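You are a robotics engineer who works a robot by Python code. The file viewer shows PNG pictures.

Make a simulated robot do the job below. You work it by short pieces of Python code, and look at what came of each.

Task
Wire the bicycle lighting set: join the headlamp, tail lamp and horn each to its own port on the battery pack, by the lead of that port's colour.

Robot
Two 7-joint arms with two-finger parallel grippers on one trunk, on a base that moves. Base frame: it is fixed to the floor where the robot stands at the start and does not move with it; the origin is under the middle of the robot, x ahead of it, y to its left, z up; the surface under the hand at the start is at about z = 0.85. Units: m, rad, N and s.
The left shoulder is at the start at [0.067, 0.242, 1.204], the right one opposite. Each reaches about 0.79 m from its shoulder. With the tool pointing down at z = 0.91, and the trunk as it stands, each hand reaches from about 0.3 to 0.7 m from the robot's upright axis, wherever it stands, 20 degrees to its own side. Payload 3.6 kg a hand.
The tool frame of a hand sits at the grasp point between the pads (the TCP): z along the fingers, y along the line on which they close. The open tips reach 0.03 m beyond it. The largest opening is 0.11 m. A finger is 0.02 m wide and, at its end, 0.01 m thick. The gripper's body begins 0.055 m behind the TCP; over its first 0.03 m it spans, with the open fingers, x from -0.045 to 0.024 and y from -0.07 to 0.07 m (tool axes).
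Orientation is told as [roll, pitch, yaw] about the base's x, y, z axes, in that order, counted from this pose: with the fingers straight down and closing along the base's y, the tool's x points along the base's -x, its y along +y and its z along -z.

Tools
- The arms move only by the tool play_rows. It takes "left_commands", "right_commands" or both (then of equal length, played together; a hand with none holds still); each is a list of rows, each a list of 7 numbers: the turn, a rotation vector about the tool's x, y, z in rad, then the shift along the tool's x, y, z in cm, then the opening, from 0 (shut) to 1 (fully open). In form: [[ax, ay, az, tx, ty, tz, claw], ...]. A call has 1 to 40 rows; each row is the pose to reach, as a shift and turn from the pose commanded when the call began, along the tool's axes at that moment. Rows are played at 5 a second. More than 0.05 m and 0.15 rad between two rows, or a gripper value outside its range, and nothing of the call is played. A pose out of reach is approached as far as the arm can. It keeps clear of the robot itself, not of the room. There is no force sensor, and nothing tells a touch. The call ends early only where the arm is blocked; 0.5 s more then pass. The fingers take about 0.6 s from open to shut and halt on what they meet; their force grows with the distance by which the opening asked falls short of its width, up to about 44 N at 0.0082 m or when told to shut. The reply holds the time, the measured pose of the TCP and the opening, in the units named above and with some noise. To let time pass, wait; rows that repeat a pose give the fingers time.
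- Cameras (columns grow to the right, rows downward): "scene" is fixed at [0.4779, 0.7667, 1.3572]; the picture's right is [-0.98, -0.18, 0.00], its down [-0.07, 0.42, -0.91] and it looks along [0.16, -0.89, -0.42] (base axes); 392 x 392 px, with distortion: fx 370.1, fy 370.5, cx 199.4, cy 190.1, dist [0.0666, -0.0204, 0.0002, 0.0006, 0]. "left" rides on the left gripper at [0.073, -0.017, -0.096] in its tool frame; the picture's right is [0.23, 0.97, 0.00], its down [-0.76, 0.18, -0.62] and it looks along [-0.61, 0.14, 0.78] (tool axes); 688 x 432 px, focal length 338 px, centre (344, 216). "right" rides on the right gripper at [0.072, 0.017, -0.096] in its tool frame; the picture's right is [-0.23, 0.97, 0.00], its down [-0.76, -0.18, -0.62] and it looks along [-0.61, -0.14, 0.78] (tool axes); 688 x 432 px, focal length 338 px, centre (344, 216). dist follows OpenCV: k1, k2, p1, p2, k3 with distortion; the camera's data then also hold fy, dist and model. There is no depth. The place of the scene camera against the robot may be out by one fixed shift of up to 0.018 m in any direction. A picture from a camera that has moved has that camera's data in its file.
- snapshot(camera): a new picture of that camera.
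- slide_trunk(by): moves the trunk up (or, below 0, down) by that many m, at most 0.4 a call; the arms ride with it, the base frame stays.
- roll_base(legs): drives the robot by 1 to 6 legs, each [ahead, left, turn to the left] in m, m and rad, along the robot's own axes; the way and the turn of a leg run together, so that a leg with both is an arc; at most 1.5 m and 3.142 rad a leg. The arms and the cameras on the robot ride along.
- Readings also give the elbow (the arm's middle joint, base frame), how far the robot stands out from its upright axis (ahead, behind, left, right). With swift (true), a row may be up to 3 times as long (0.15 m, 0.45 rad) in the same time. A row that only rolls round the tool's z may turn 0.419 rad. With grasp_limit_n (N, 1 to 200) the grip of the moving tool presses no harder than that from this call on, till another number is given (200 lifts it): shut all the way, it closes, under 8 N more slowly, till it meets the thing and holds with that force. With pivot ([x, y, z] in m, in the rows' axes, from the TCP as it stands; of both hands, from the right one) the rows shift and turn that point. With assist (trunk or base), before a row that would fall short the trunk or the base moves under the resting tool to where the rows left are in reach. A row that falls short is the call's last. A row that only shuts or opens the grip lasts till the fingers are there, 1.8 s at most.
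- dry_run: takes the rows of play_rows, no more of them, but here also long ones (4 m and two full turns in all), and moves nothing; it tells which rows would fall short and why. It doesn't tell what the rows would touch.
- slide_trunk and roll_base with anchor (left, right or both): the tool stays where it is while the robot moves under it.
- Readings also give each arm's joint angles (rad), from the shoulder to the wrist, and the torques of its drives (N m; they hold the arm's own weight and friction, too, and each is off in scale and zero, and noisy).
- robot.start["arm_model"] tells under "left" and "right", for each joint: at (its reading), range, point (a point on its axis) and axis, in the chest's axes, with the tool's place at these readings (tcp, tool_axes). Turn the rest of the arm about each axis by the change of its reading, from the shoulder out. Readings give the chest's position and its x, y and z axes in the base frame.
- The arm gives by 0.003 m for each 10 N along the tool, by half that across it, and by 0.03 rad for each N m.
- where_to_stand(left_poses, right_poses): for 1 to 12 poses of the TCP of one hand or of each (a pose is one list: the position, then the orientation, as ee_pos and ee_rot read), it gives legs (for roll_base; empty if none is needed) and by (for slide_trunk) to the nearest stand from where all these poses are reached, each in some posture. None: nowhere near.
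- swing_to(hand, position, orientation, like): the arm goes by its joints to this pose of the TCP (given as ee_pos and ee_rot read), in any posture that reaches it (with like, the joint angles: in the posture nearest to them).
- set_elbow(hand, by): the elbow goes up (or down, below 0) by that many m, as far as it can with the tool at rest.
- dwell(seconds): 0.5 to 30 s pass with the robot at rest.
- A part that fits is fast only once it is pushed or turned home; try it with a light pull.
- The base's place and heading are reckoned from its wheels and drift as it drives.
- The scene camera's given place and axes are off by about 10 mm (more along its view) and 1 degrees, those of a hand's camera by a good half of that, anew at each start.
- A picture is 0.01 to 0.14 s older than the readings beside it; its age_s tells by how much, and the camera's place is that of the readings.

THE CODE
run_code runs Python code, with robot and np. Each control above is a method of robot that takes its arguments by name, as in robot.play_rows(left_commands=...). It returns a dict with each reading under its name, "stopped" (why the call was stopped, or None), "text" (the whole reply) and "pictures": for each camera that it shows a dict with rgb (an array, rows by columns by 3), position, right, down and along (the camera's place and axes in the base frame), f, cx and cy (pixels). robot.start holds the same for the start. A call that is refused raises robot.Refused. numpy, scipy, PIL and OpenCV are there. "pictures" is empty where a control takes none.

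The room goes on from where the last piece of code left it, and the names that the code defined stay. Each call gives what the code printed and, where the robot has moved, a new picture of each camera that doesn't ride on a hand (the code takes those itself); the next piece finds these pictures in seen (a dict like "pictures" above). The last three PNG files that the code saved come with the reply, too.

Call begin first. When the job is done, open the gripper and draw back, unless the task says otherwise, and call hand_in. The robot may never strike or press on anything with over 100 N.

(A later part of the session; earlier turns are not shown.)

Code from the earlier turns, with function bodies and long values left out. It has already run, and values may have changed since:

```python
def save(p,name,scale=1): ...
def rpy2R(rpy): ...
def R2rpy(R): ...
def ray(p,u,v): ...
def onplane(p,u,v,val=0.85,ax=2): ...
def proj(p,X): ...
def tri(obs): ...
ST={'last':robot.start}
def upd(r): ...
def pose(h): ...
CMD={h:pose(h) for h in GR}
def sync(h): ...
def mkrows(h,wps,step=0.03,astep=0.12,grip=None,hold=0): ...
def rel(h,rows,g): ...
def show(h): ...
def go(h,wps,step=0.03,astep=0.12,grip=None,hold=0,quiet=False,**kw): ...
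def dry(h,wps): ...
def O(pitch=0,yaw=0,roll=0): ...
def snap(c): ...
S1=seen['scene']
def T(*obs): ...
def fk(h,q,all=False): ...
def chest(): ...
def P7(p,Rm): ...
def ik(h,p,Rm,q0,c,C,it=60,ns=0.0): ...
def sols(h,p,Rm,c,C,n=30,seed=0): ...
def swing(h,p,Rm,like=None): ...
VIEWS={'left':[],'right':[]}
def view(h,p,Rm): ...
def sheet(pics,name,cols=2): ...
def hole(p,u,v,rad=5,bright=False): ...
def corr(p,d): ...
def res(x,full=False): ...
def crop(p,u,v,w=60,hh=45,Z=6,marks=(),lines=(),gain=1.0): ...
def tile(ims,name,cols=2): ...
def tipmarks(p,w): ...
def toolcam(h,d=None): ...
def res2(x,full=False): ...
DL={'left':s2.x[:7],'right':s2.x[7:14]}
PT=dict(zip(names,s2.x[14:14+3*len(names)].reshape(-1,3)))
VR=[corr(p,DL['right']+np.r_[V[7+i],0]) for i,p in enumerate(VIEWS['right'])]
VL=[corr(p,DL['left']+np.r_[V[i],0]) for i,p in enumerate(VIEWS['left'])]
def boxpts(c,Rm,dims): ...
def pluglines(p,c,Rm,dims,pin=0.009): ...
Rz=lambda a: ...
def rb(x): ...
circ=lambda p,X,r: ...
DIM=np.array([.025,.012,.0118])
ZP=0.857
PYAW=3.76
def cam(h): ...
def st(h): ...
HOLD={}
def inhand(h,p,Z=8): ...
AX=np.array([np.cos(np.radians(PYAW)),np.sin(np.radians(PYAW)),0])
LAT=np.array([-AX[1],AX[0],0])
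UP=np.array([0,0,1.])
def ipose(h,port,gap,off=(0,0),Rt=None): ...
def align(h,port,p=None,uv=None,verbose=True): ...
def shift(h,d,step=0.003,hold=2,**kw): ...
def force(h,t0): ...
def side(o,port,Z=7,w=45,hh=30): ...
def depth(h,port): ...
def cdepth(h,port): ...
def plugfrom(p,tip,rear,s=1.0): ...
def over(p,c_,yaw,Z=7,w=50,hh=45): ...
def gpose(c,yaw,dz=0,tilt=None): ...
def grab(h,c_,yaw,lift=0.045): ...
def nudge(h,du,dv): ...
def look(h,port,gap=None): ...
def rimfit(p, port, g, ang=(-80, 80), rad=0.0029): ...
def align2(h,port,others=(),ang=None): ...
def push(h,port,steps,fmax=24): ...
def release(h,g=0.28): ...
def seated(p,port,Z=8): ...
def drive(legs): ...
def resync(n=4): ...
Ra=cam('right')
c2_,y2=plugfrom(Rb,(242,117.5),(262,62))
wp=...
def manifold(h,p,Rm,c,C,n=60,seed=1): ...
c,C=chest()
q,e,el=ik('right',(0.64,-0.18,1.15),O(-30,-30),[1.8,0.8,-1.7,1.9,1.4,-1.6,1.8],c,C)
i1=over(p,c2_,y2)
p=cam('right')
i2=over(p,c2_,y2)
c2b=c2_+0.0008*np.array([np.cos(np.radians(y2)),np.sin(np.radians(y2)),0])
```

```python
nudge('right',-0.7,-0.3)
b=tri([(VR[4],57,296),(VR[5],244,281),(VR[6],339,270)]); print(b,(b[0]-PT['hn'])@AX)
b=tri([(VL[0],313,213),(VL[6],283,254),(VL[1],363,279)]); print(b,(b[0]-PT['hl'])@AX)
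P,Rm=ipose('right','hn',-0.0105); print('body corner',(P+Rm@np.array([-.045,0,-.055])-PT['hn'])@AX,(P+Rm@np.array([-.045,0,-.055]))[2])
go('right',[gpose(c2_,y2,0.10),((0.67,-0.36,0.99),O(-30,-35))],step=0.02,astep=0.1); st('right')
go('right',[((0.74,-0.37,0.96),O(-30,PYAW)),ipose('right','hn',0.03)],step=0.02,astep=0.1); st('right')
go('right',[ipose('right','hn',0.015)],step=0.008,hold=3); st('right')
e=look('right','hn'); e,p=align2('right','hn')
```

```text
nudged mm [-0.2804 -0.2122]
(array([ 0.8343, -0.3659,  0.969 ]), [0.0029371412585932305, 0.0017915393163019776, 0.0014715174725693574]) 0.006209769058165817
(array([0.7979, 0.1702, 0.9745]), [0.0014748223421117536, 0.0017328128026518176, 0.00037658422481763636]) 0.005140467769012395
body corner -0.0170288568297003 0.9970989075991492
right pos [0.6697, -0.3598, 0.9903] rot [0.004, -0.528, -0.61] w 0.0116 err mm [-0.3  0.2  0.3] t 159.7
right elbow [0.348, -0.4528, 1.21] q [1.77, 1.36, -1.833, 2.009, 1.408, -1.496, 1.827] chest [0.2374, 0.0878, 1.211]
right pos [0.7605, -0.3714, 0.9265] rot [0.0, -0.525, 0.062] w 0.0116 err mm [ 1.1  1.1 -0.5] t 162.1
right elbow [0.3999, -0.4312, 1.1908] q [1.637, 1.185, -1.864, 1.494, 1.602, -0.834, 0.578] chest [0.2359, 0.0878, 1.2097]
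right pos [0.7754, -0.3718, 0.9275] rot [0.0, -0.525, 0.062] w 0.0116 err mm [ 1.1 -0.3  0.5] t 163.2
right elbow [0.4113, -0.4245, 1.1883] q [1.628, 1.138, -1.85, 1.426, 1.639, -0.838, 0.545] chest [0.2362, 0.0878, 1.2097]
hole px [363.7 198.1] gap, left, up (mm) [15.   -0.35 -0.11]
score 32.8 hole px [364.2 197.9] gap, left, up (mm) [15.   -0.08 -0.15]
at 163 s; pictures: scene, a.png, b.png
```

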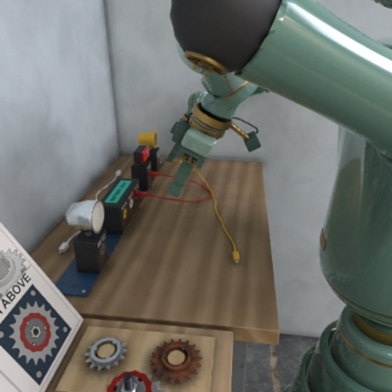

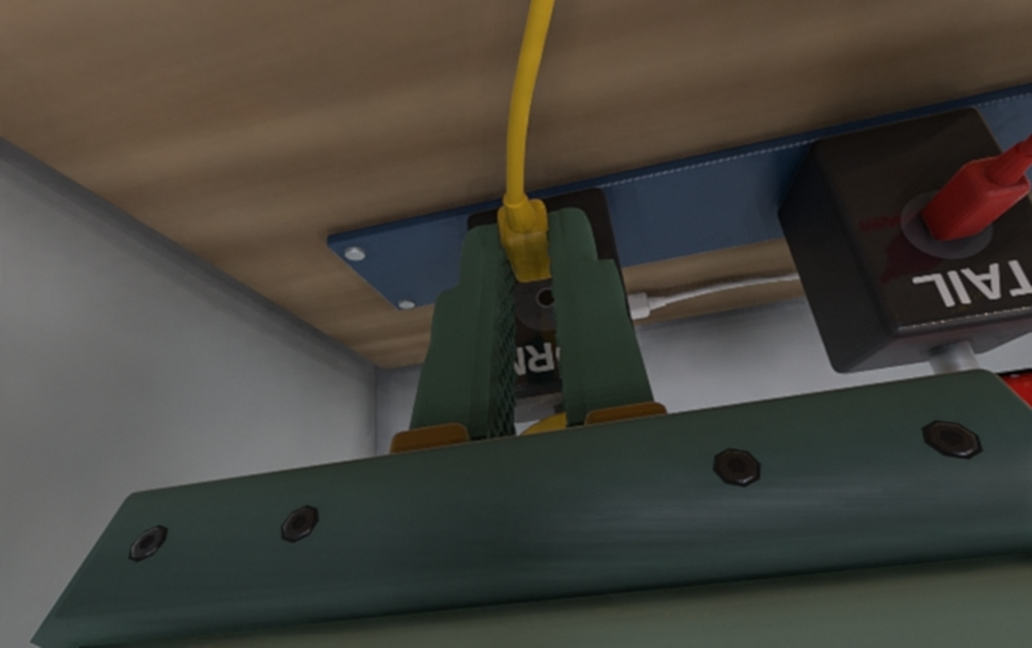

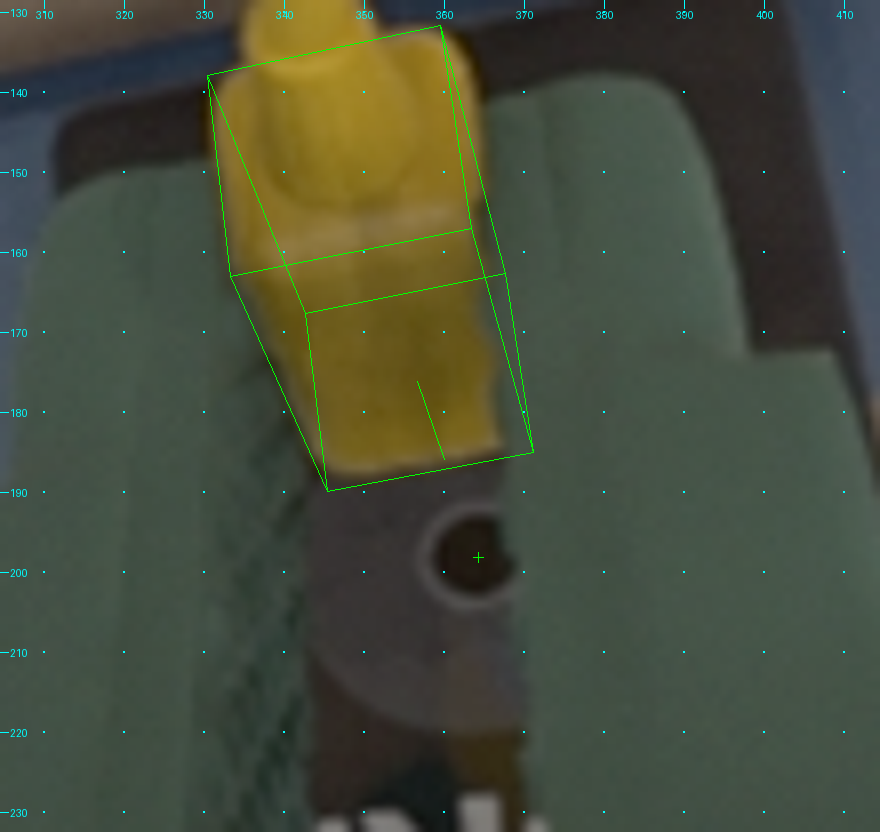

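```python
shift('right',0.007*AX,hold=3); e,p=align2('right','hn')
shift('right',0.6*(e-(e@AX)*AX)+0.006*AX,hold=3)
T0=np.array(ST['last']['right_joint torques'])
push('right','hn',[0.003,0.003,0.003],15)
if depth('right','hn')>2: push('right','hn',[0.002]*6,21)
inhand('right',cam('right')).save('b.png')
```

```text
right pos [0.7821, -0.371, 0.9281] rot [0.0, -0.525, 0.062] w 0.0116 err mm [0.8 0.  1.1] t 164.5
score 32.2 hole px [363.4 190.9] gap, left, up (mm) [ 8.    0.62 -0.91]
right pos [0.789, -0.3711, 0.9258] rot [0.0, -0.525, 0.062] w 0.0116 err mm [ 1.7 -0.8 -0.6] t 165.8
cmd 1.0 is 2.4 lat/up [0.5 0.2] F [-0.9  0.3  0.4]
cmd 4.0 is 2.9 lat/up [0.2 2.5] F [ 5.2  2.3 -4.1]
cmd 7.0 is 4.0 lat/up [-0.1 -0.1] F [ 8.4 -0.  -3.4]
cmd 9.0 is 7.7 lat/up [0.1 0.2] F [ 8.5  0.4 -1.8]
cmd 11.0 is 6.4 lat/up [-0.8  1.4] F [10.8  0.6 -2. ]
cmd 13.0 is 10.5 lat/up [-0.5  1.1] F [ 9.8  1.2 -1.8]
cmd 15.0 is 10.9 lat/up [-0.9  0.8] F [12.5  0.1 -3. ]
cmd 17.0 is 11.0 lat/up [-1.   0.8] F [18.1 -1.8 -2.8]
cmd 19.0 is 11.0 lat/up [-1.1  0.9] F [22.6 -1.9 -2.5]
at 175 s; pictures: scene, b.png
```

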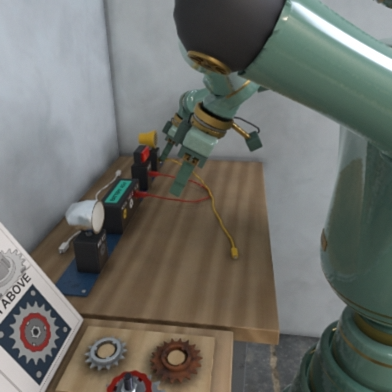

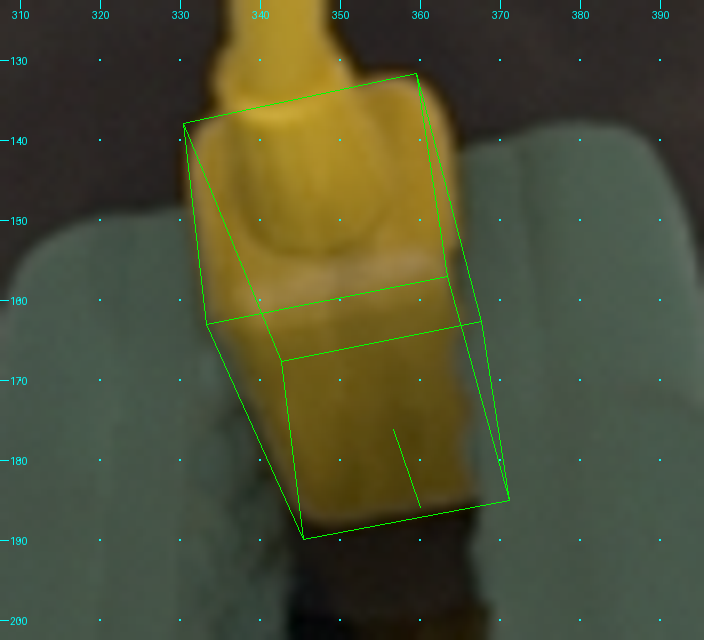

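```python
push('right','hn',[-0.007,-0.003,-0.0015,0.0085,-0.005])
release('right')
go('right',[((0.72,-0.32,1.0),O(-25,-15))],grip=0.9,hold=3); st('right')
p=cam('right'); save(p,'a.png',1.5)
tile([seated(p,'hn'),seated(p,'tl')],'b.png')
```

```text
cmd 12.0 is 11.0 lat/up [-0.9  0.9] F [ 4.4  2.  -2.2]
cmd 9.0 is 11.0 lat/up [-0.9  1. ] F [-1.2  0.8 -2.6]
cmd 7.5 is 11.4 lat/up [0.9 0.8] F [-6.7  1.6 -2.1]
cmd 16.0 is 12.2 lat/up [-0.8  0.2] F [ 9.6  0.2 -0.8]
cmd 11.0 is 12.1 lat/up [-0.9  0.2] F [ 0.7  1.4 -3.6]
right pos [0.8015, -0.3705, 0.9257] rot [-0.002, -0.524, 0.069] w 0.0306 err mm [ 1.2 -1.1 -0.7] t 182.0
right pos [0.7712, -0.3726, 0.9718] rot [-0.004, -0.524, 0.069] w 0.0306 err mm [ 0.9 -1.2  0.4] t 183.5
right pos [0.719, -0.3222, 1.0012] rot [0.0, -0.438, -0.262] w 0.0986 err mm [-1.  -2.2  1.2] t 185.0
right elbow [0.3915, -0.4398, 1.2262] q [1.895, 1.208, -1.925, 1.826, 1.6, -1.321, 1.349] chest [0.2359, 0.0876, 1.2103]
at 185 s; pictures: scene, a.png, b.png
```

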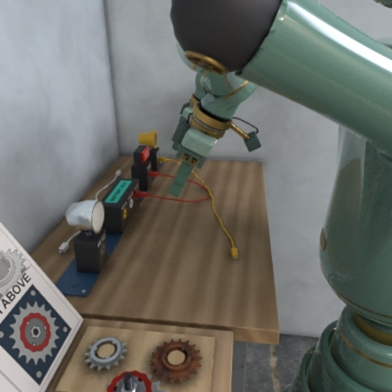

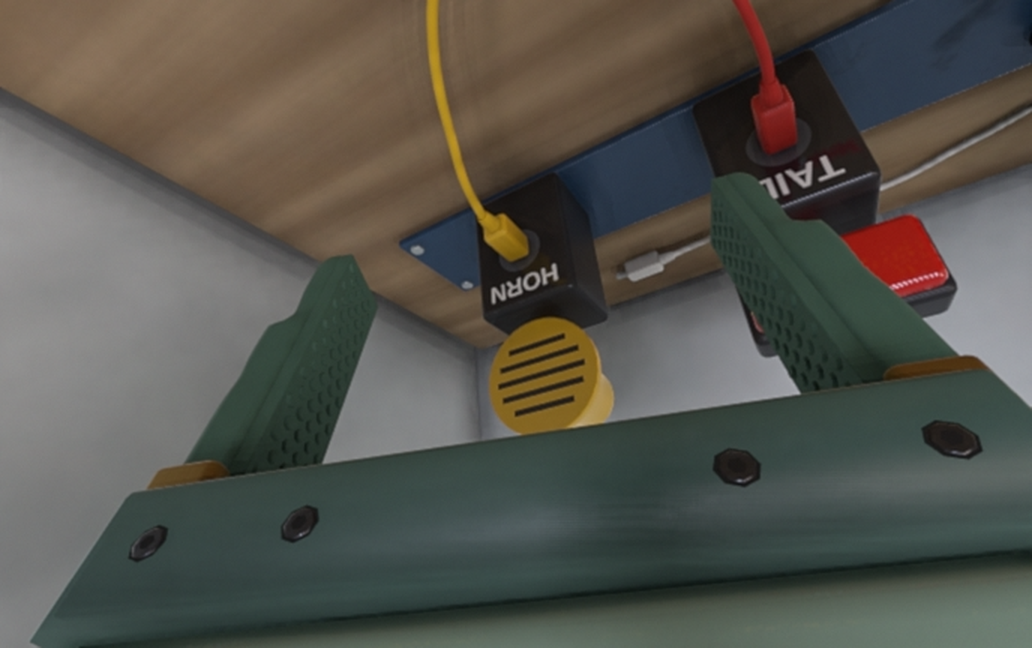

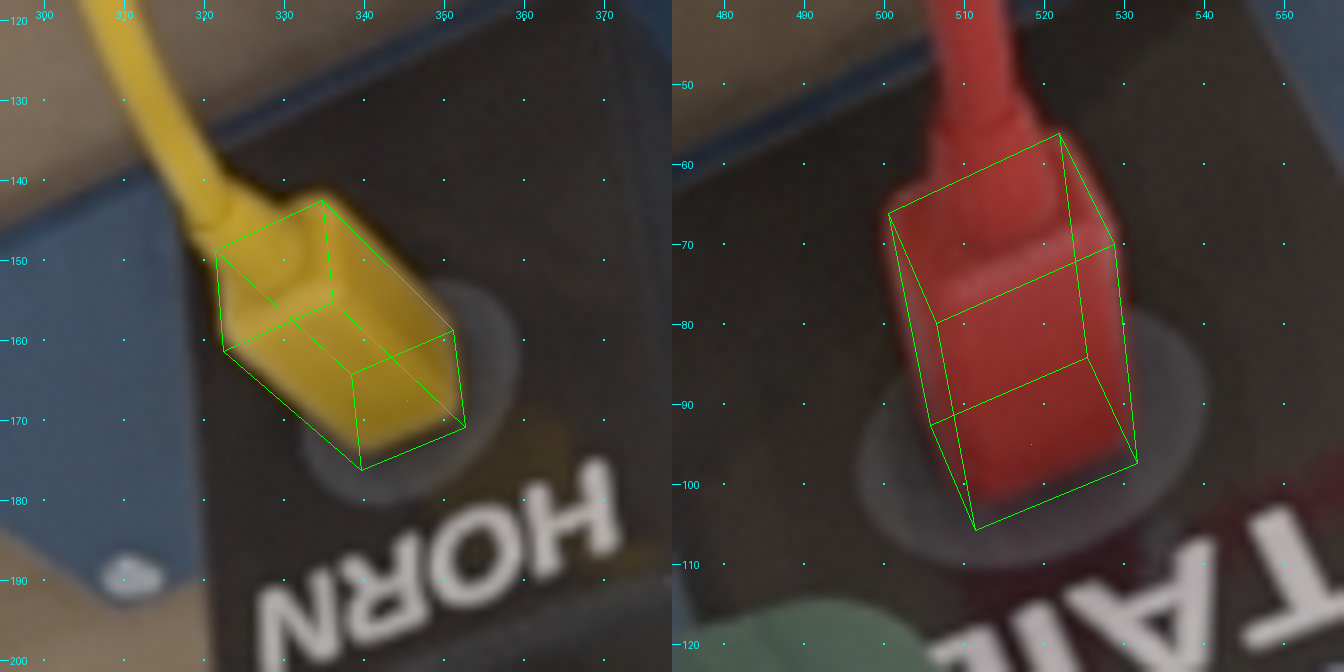

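```python
S3=seen['scene']; g=onplane(S3,234,252,ZP)-onplane(S1,241.3,283.3,ZP)+np.array([0.4996,0.179,ZP]); print(g)
go('left',[((0.58,0.27,1.14),O(-25,0))])
wp=[((0.66,-0.2,1.05),O(-25,10)),((0.56,-0.02,1.0),O(-15,55))]
rr=dry('right',wp)
if 'every row' in rr['text']:
    go('right',wp,hold=3); st('right')
    Rc=cam('right'); save(Rc,'a.png',1.5); u,v=proj(Rc,g); crop(Rc,u,v,60,45,8).save('b.png')
```

```text
[0.5247 0.0697 0.857 ]
left pos [0.5782, 0.2694, 1.141] rot [-0.001, -0.44, 0.0] w 0.0308 err mm [-1.8 -0.6  1. ] t 186.4
every row is in reach
right pos [0.5613, -0.0175, 1.0003] rot [-0.001, -0.259, 0.96] w 0.0986 err mm [1.3 2.5 0.3] t 189.8
right elbow [0.5045, -0.3406, 1.2398] q [1.871, 0.728, -1.843, 2.323, 1.78, -1.37, 1.058] chest [0.238, 0.0872, 1.21]
at 190 s; pictures: scene, a.png, b.png
```

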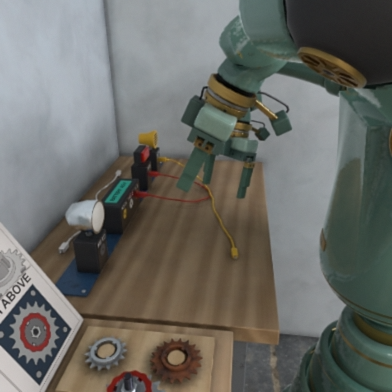

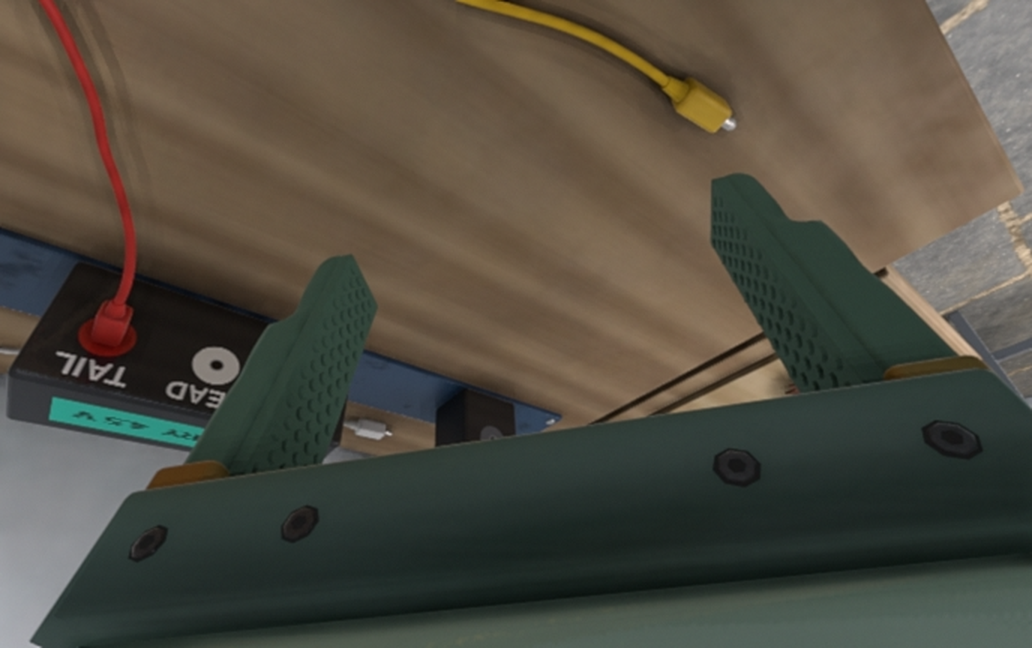

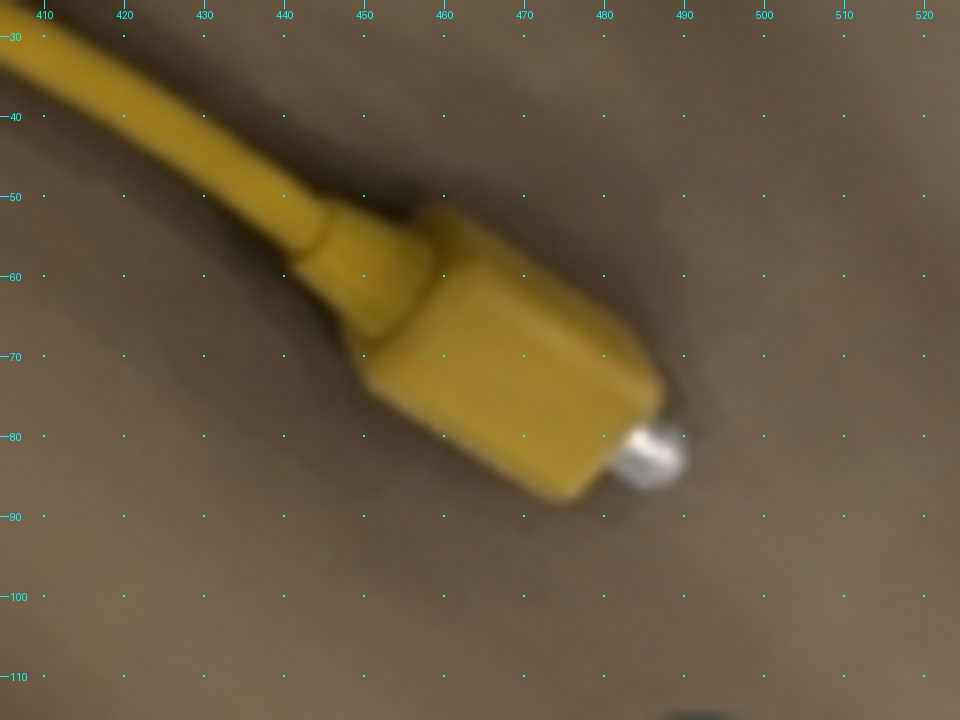

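```python
c3,y3=plugfrom(Rc,(488.5,84),(443.5,54.2)); print(c3,y3)
i0=over(Rc,c3,y3)
wp=[gpose(c3,y3,0.07),gpose(c3,y3),gpose(c3,y3,0.08),((0.62,0.05,0.98),O(-30,60)),((0.72,0.015,0.95),O(-30,PYAW)),ipose('right','bo',0.03),ipose('right','bo',-0.018)]
rr=dry('right',wp)
if 'every row' in rr['text']:
    go('right',[gpose(c3,y3,0.07),gpose(c3,y3,0.035)],step=0.02,hold=3,grip=0.33); st('right')
    p=cam('right'); i1=over(p,c3,y3); tile([i0,i1],'a.png')
```

```text
len 0.04482321120430836
[0.5236 0.07   0.857 ] 101.65015892248273
every row is in reach
right pos [0.5261, 0.0546, 0.92] rot [0.001, -0.526, 1.776] w 0.036 err mm [-0.7  0.3  1.2] t 192.4
right elbow [0.511, -0.3176, 1.1463] q [1.466, 0.648, -1.77, 2.152, 1.651, -1.037, -0.009] chest [0.2354, 0.0874, 1.2131]
at 192 s; pictures: scene, a.png
```

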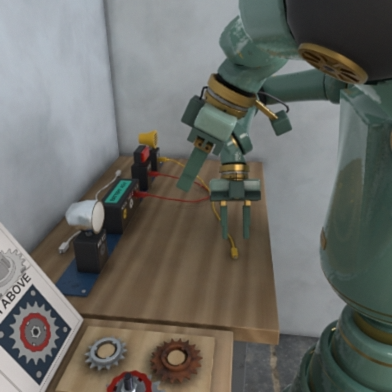

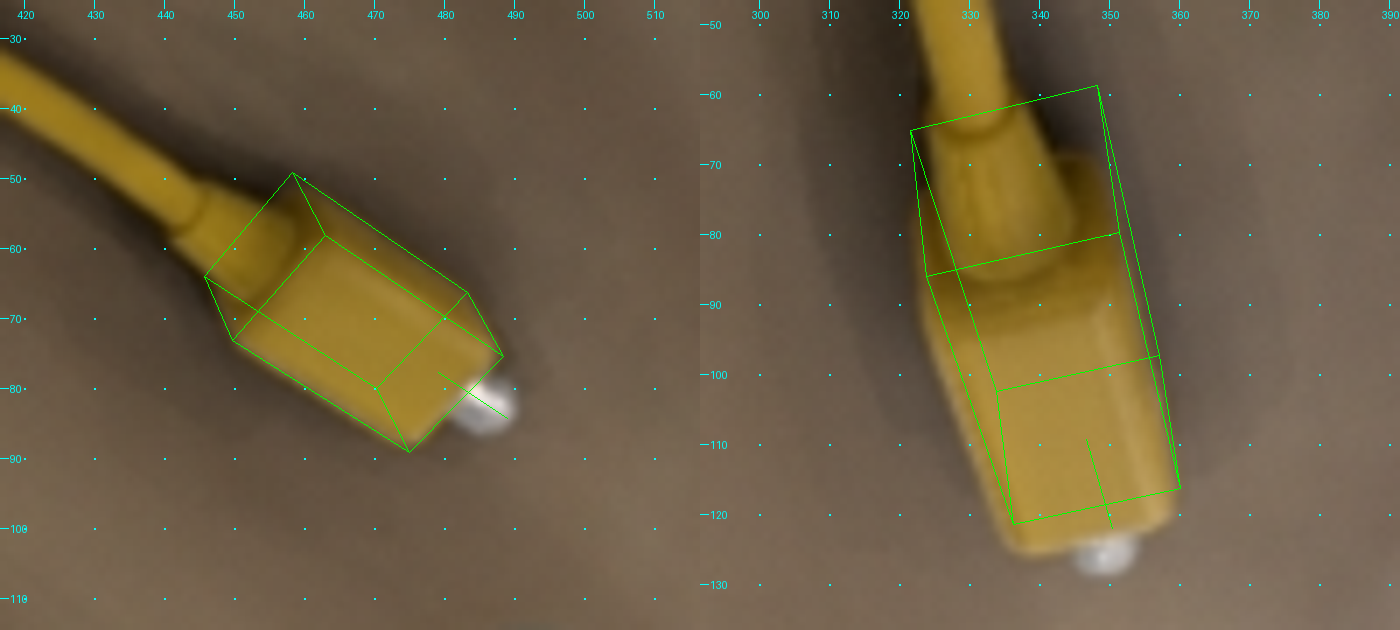

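```python
def ccam(h):
    p=snap(h); tc=toolcam(h); P,Rm=CMD[h]; q=dict(p); q.update(tc)
    q['position']=P+Rm@tc['position']
    for k in('right','down','along'): q[k]=Rm@tc[k]
    q['rgb']=p['rgb']; q['tcp']=(P,Rm); return q
i0=over(ccam('right'),c3,y3,6)
go('right',[gpose(c3,y3,0.008)],step=0.01,hold=3)
i1=over(ccam('right'),c3,y3,6); i2=over(cam('right'),c3,y3,6); tile([i0,i1,i2],'a.png',3)
```

```text
right pos [0.5261, 0.0556, 0.8928] rot [0.001, -0.526, 1.776] w 0.036 err mm [-0.7  1.3  1. ] t 193.7
at 194 s; pictures: scene, a.png
```

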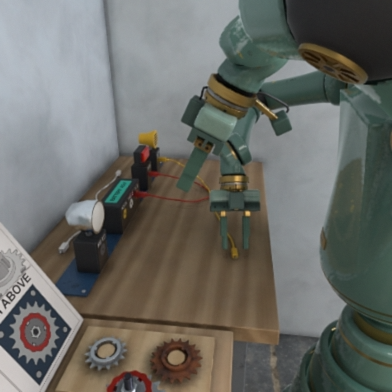

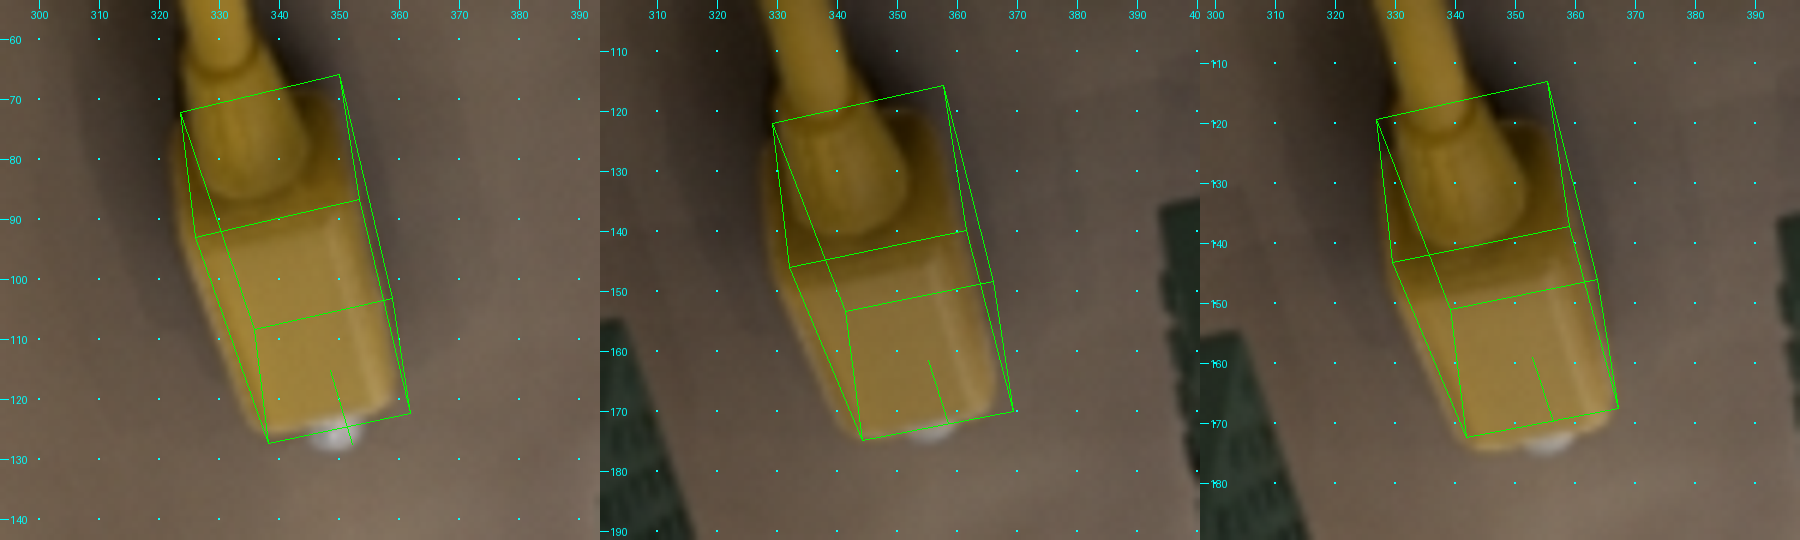

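```python
a=np.array([np.cos(np.radians(y3)),np.sin(np.radians(y3)),0]); l=np.array([-a[1],a[0],0])
c3b=c3+0.0007*a-0.0008*l
grab('right',c3b,y3)
```

```text
right pos [0.528, 0.0549, 0.8835] rot [0.001, -0.526, 1.776] w 0.036 err mm [ 0.5 -0.2 -0.3] t 194.8
[-0.0005  0.      0.0312]
right pos [0.5284, 0.055, 0.8831] rot [0.001, -0.526, 1.774] w 0.0115 err mm [ 0.9 -0.1 -0.7] t 196.4
right pos [0.5289, 0.0552, 0.9294] rot [0.001, -0.526, 1.774] w 0.0115 err mm [1.4 0.1 0.6] t 197.7
at 198 s; pictures: scene, a.png
```

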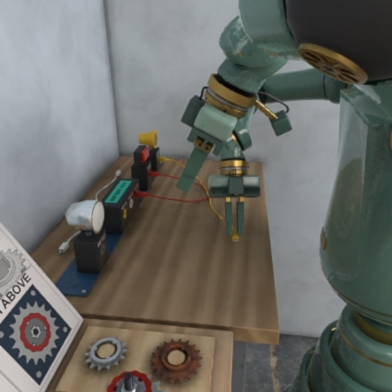

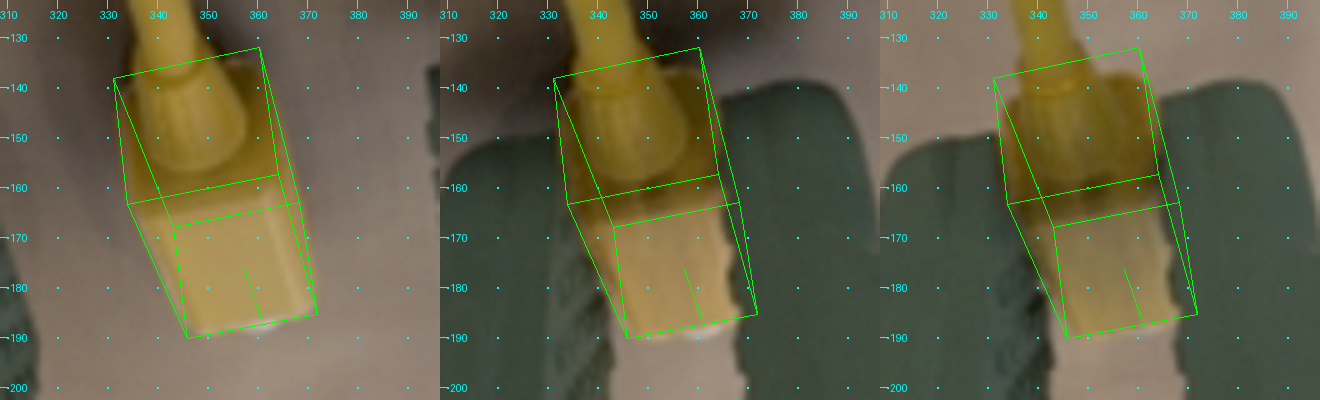

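```python
c_,R_=HOLD['right']; tc=toolcam('right'); u0=proj(tc,c_); cn=c_+0.001*R_[:,0]; HOLD['right']=(cn,R_); d=proj(tc,cn)-u0
nudge('right',-0.2-d[0],2.4-d[1])
go('right',[gpose(c3,y3,0.10),((0.62,0.05,0.99),O(-30,60)),((0.72,0.015,0.96),O(-30,PYAW)),ipose('right','bo',0.03)],step=0.02,astep=0.1); st('right')
go('right',[ipose('right','bo',0.015)],step=0.008,hold=3)
wp=[((0.66,0.25,1.03),O(-30,-30)),((0.70,0.20,0.96),O(-30,-50))]
rr=dry('left',wp)
if 'every row' in rr['text']: go('left',wp,grip=1.0,hold=3); st('left')
e=look('right','bo'); e,p=align2('right','bo',['bh'])
def side2(o,h,port,Z=12):
    q=cam(o); P,Rm=CMD[h]; c_,R_=HOLD[h]; u,v=proj(q,PT[port]-0.015*AX)
    f,sc=rimfit(q,port,proj(q,PT[port]),(0,360)); d=np.array(f)-proj(q,PT[port]); print('side offset',d,sc)
    ln=[(a+d,b+d) for a,b in pluglines(q,P+Rm@c_,Rm@R_,DIM,0.0105)]
    return crop(q,u,v,50,35,Z,marks=[f],lines=ln,gain=1.4)
side2('left','right','bo').save('c.png')
```

```text
nudged mm [-0.3296  0.5524]
right pos [0.7322, 0.0101, 0.9254] rot [-0.002, -0.528, 0.066] w 0.0115 err mm [-1.3 -0.8 -0.4] t 202.9
right elbow [0.5476, -0.2594, 1.1694] q [1.6, 0.433, -1.82, 1.754, 1.285, -1.421, 1.868] chest [0.2375, 0.0869, 1.2089]
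right pos [0.7488, 0.011, 0.9251] rot [-0.003, -0.525, 0.069] w 0.0115 err mm [ 0.3 -0.9 -0.7] t 204.0
every row is in reach
left pos [0.6997, 0.1998, 0.9612] rot [0.005, -0.524, -0.877] w 0.1099 err mm [-0.3 -0.2  1.2] t 206.5
left elbow [0.5139, 0.5023, 1.2477] q [1.936, 0.672, -2.128, 1.923, -1.998, 0.749, -2.838] chest [0.2391, 0.0887, 1.2055]
hole px [365.1 200.3] gap, left, up (mm) [15.    0.19  0.09]
score 43.5 hole px [365.9 200.2] gap, left, up (mm) [15.    0.62  0.12]
  via bh 55.4 [0.9 0. ]
side offset [-0.5 -0.1] 19.063374182596842
at 207 s; pictures: scene, a.png, b.png, c.png
```

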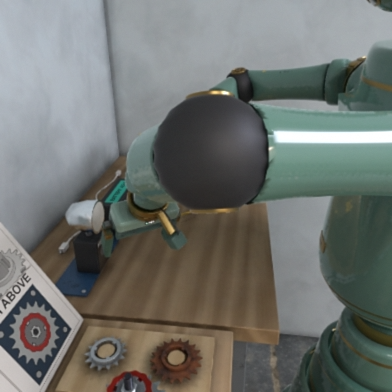

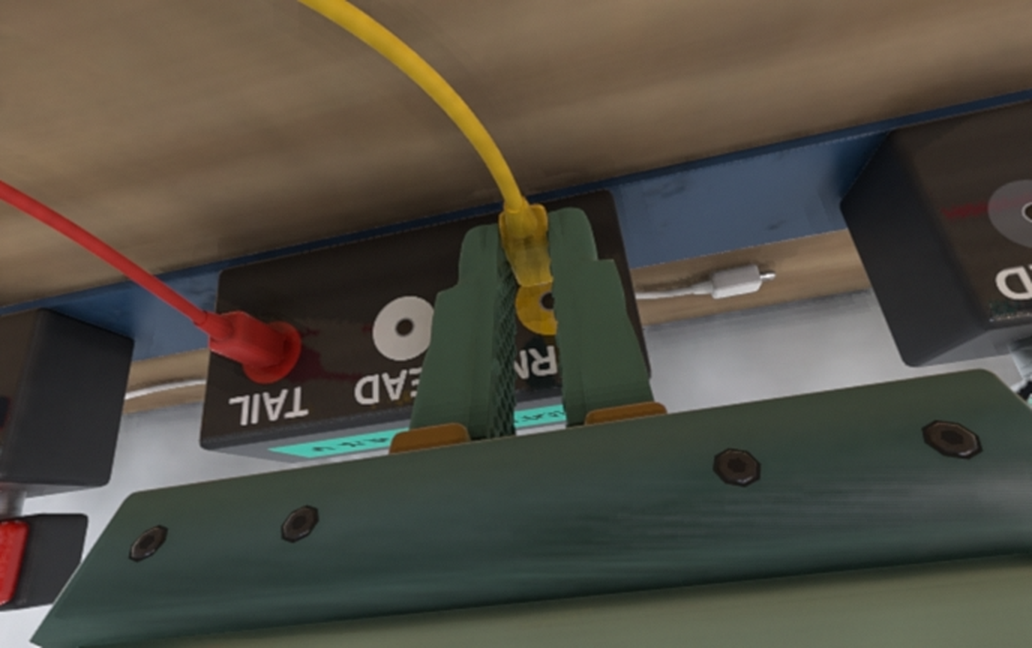

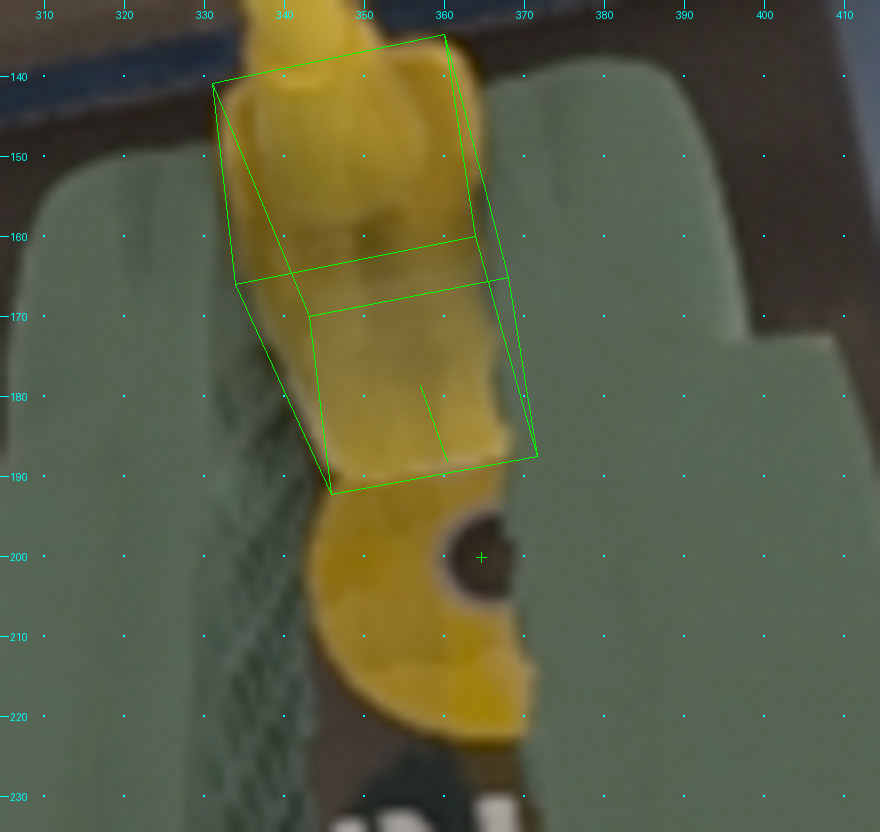

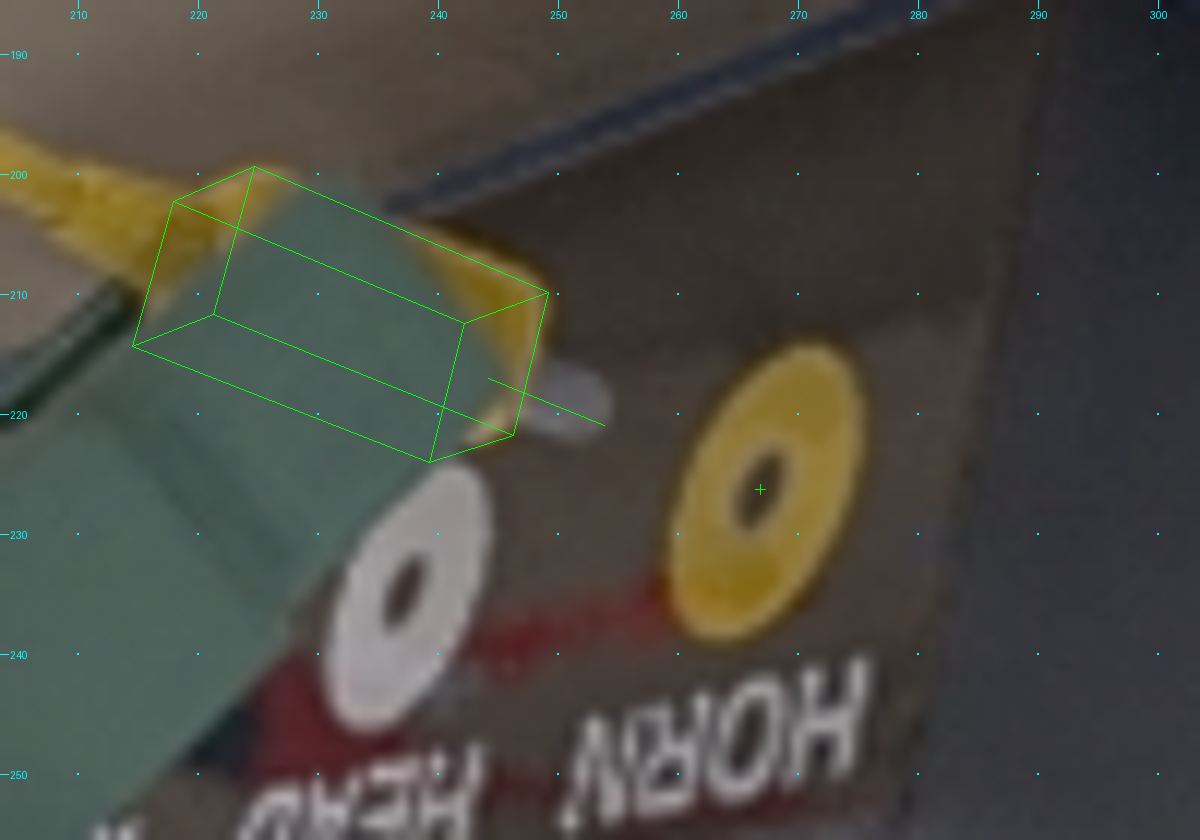

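```python
shift('right',0.007*AX+0.0006*LAT+0.0005*UP,hold=3); e,p=align2('right','bo',['bh'])
shift('right',0.5*(e@LAT)*LAT+0.006*AX,hold=3); e,p=align2('right','bo',['bh'])
ims=[side('left','bo')]
T0=np.array(ST['last']['right_joint torques'])
push('right','bo',[0.003,0.003,0.003],15); ims.append(side('left','bo'))
if depth('right','bo')>2: push('right','bo',[0.002]*6,21)
ims.append(side('left','bo')); ims.append(inhand('right',cam('right'),5)); tile(ims,'a.png')
```

```text
right pos [0.7553, 0.0141, 0.9277] rot [-0.002, -0.527, 0.068] w 0.0115 err mm [-0.1  1.1  1.4] t 207.8
score 36.8 hole px [361.4 194.4] gap, left, up (mm) [ 8.   -0.69 -0.4 ]
  via bh 53.1 [-0.18 -0.76]
right pos [0.7614, 0.015, 0.9256] rot [-0.002, -0.527, 0.068] w 0.0115 err mm [-0.1  2.  -0.7] t 209.1
score 17.7 hole px [358.4 194.6] gap, left, up (mm) [ 2.   -1.64  2.27]
  via bh 51.0 [-0.84 -0.1 ]
cmd 1.0 is 0.5 lat/up [-0.   0.6] F [ 0.1  0.5 -1.3]
cmd 4.0 is 2.5 lat/up [-0.1  0.7] F [ 5.3  1.  -2.1]
cmd 7.0 is 4.2 lat/up [0.3 0.9] F [ 7.3  1.  -2.3]
cmd 9.0 is 4.9 lat/up [1.3 0.4] F [10.7  2.2 -2.1]
cmd 11.0 is 6.5 lat/up [1.2 0.4] F [11.2  2.2 -3.9]
cmd 13.0 is 10.2 lat/up [0.9 1.6] F [10.2  1.9 -1.7]
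cmd 15.0 is 10.4 lat/up [1.  1.6] F [10.9  3.3 -1.6]
cmd 17.0 is 10.4 lat/up [0.9 1.6] F [17.   3.8 -2.3]
cmd 19.0 is 10.3 lat/up [1.  1.5] F [22.9  6.1 -4.9]
at 217 s; pictures: scene, a.png
```

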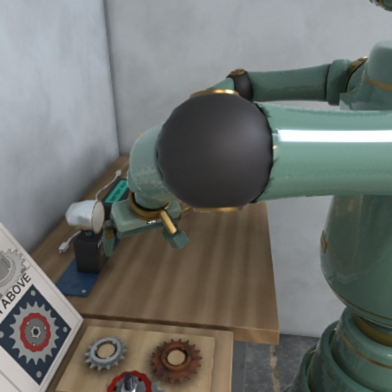

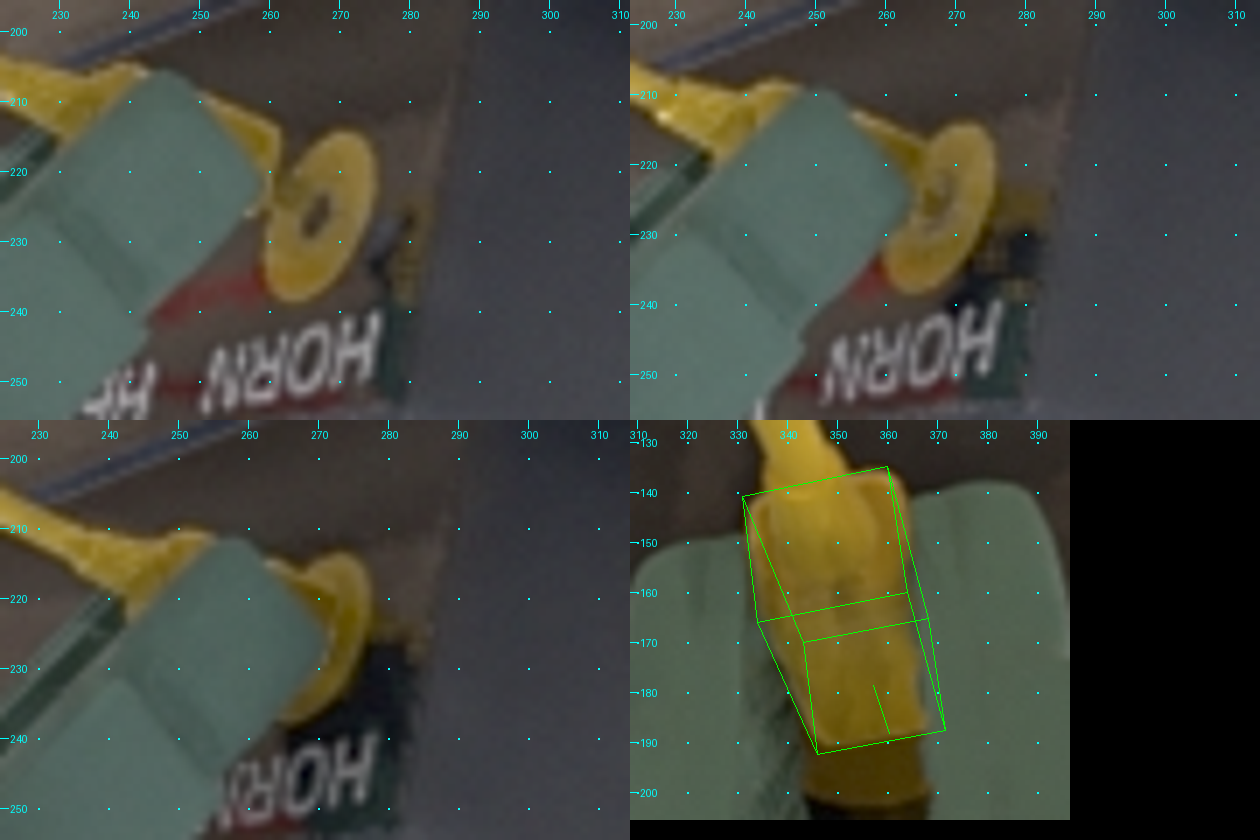

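```python
push('right','bo',[-0.007,-0.003,-0.002,0.009,-0.005])
release('right')
go('right',[((0.68,-0.18,1.12),O(-25,0))]); st('right')
q=cam('left'); tile([seated(q,'bo'),seated(q,'bt')],'b.png')
wp=[((0.68,0.2,1.06),O(-25,-25)),((0.80,0.07,1.12),O(-5,0))]
rr=dry('left',wp)
if 'every row' in rr['text']:
    go('left',wp,hold=3); st('left'); Lw=cam('left'); save(Lw,'a.png',2)
```

```text
cmd 12.0 is 10.4 lat/up [0.9 1.7] F [ 6.6  2.3 -3.2]
cmd 9.0 is 10.4 lat/up [0.9 1.7] F [ 0.5  0.8 -2.7]
cmd 7.0 is 9.9 lat/up [-0.2  1.4] F [-6.5 -1.4 -1.8]
cmd 16.0 is 10.2 lat/up [0.9 1.3] F [14.1  3.1 -1.4]
cmd 11.0 is 10.1 lat/up [0.8 1.3] F [ 4.9  2.3 -3.8]
right pos [0.7738, 0.0145, 0.9265] rot [-0.003, -0.523, 0.068] w 0.0305 err mm [-0.6  0.6  0.2] t 224.9
right pos [0.7437, 0.0107, 0.97] rot [-0.003, -0.523, 0.067] w 0.0305 err mm [-0.8 -1.2 -1.3] t 226.4
right pos [0.6809, -0.1815, 1.1203] rot [0.001, -0.438, 0.006] w 0.0305 err mm [ 0.9 -1.5  0.3] t 228.7
right elbow [0.426, -0.4102, 1.2617] q [2.046, 1.054, -1.684, 2.08, 1.958, -1.707, 1.555] chest [0.2371, 0.087, 1.2084]
every row is in reach
left pos [0.7986, 0.0703, 1.1188] rot [-0.003, -0.091, 0.005] w 0.1099 err mm [-1.4  0.3 -1.2] t 231.9
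left elbow [0.5451, 0.2375, 1.2926] q [2.033, -0.213, -2.051, 0.557, -1.567, 1.82, -3.012] chest [0.2371, 0.087, 1.2084]
at 232 s; pictures: scene, b.png, a.png
```

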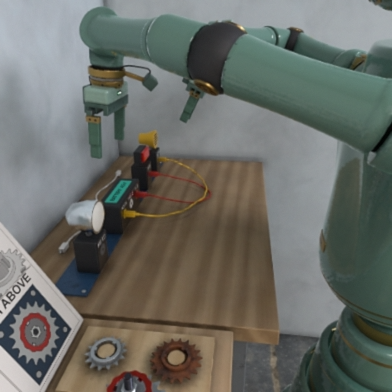

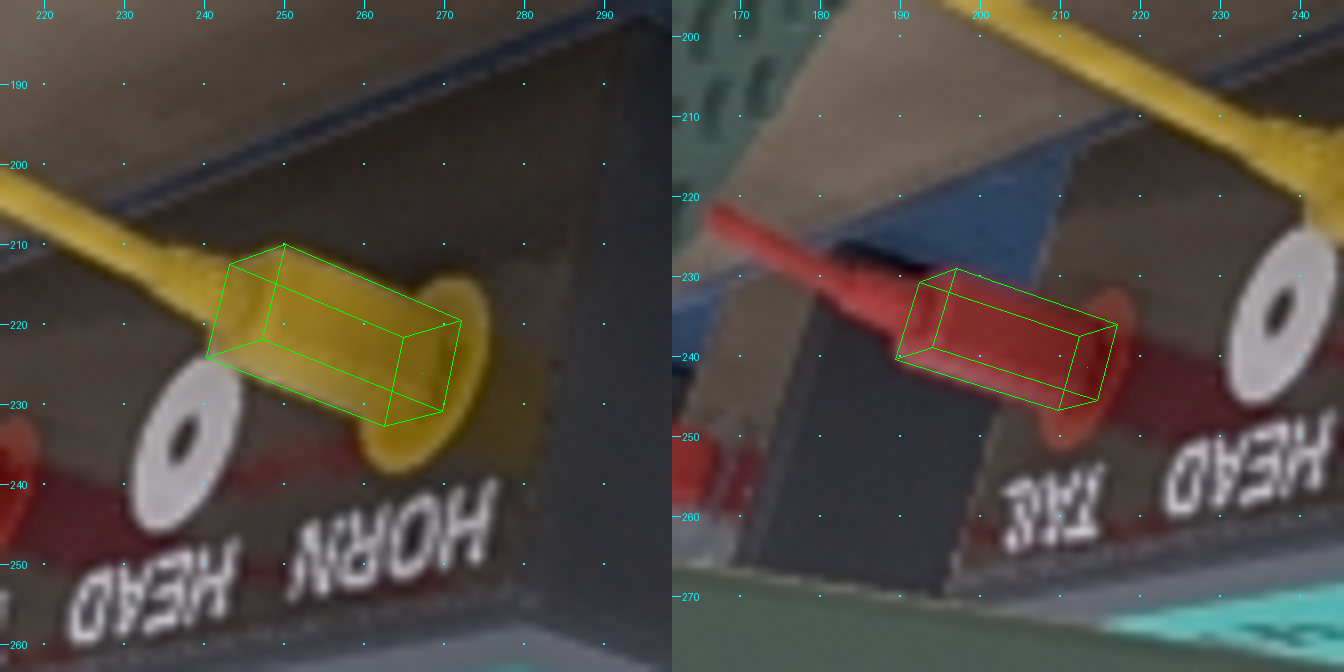

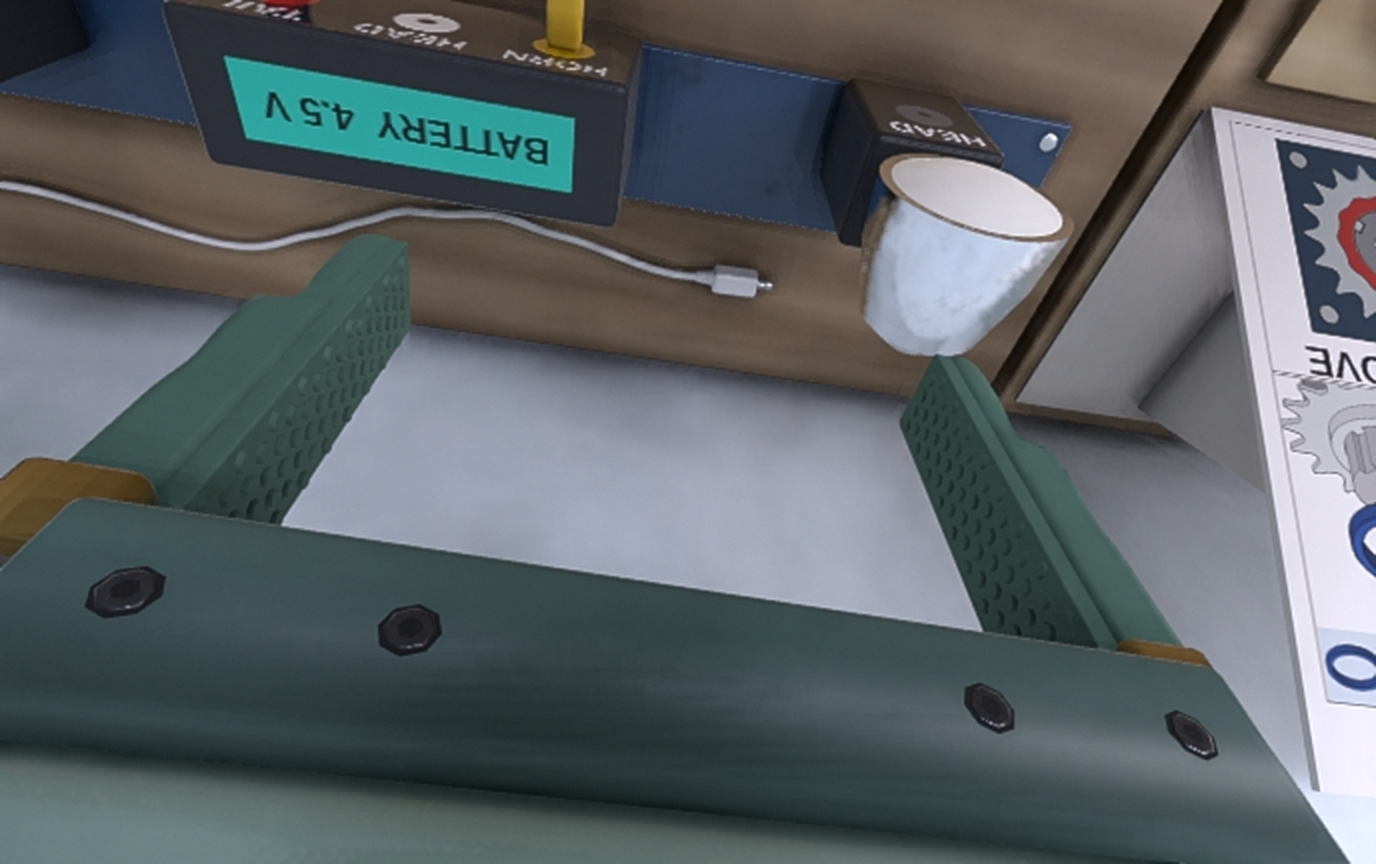

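```python
cw,yw=plugfrom(Lw,(772,287),(697,276),2); print(cw,yw)
print('check',tri([(Lw,735/2,282/2),(VL[2],413,652-432),(VL[3],1072-688,665-432),(VL[1],985-688,185)]))
def face(p,u,v,off=0.0):
    o,d=ray(p,u,v); return o+d*((PT['bh']+off*AX-o)@AX)/(d@AX)
fl=face(Lw,628/2,90/2); print('battery top front left',fl); zt=fl[2]
for uv in[(617,224),(213,161),(165,0)]: print('battery top',onplane(Lw,uv[0]/2,uv[1]/2,zt))
print('back edge',onplane(Lw,415/2,333/2,.851),onplane(Lw,900/2,398/2,.851),onplane(Lw,0,265/2,.851))
print('lamp rear',onplane(Lw,925/2,345/2,.99),onplane(Lw,865/2,315/2,.975),'lamp front sides',onplane(Lw,878/2,170/2,.9745),onplane(Lw,1073/2,225/2,.9745))
print('lamp box rear',onplane(Lw,842/2,243/2,zt))
print('plate rear',onplane(Lw,630/2,198/2,.857),onplane(Lw,835/2,230/2,.857))
for uv in[(650,268),(550,233),(480,214),(400,212),(250,246),(100,210),(0,186)]: print('cable',onplane(Lw,uv[0]/2,uv[1]/2,.853))
Rd=corr(VIEWS['right'][5],DL['right']); print('white R',tri([(VR[5],1013-688,204),(Ra,897/2,468/2)]),onplane(Ra,897/2,468/2,ZP))
print('board',onplane(Lw,1213/2,108/2,.851))
over(Lw,cw,yw).save('a.png')
```

```text
len 0.0446453450093939
[0.9135 0.1197 0.857 ] 94.75074843290672
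check (array([0.9141, 0.1209, 0.8566]), [0.00033536119389292266, 0.0011618910825742454, 0.0008037278216509169, 0.0007203297959202611])
battery top front left [0.8017 0.0452 0.9358]
battery top [0.8555 0.0496 0.9358]
battery top [ 0.8684 -0.1158  0.9358]
battery top [ 0.8111 -0.1187  0.9358]
back edge [ 1.0032 -0.0677  0.851 ] [0.9758 0.2545 0.851 ] [ 1.0148 -0.3136  0.851 ]
lamp rear [0.8487 0.1753 0.99  ] [0.8501 0.1538 0.975 ] lamp front sides [0.7949 0.1349 0.9745] [0.7967 0.2108 0.9745]
lamp box rear [0.8406 0.1459 0.9358]
plate rear [0.8786 0.0519 0.857 ] [0.8694 0.1649 0.857 ]
cable [0.9194 0.0704 0.853 ]
cable [0.9116 0.0111 0.853 ]
cable [ 0.9096 -0.028   0.853 ]
cable [ 0.9193 -0.0718  0.853 ]
cable [ 0.9623 -0.1592  0.853 ]
cable [ 0.9594 -0.2387  0.853 ]
cable [ 0.9575 -0.2889  0.853 ]
white R (array([ 0.9454, -0.32  ,  0.8643]), [0.0006247852085437708, 0.0006247852085437869]) [ 0.9568 -0.3225  0.857 ]
board [0.7681 0.3211 0.851 ]
at 232 s; pictures: a.png
```

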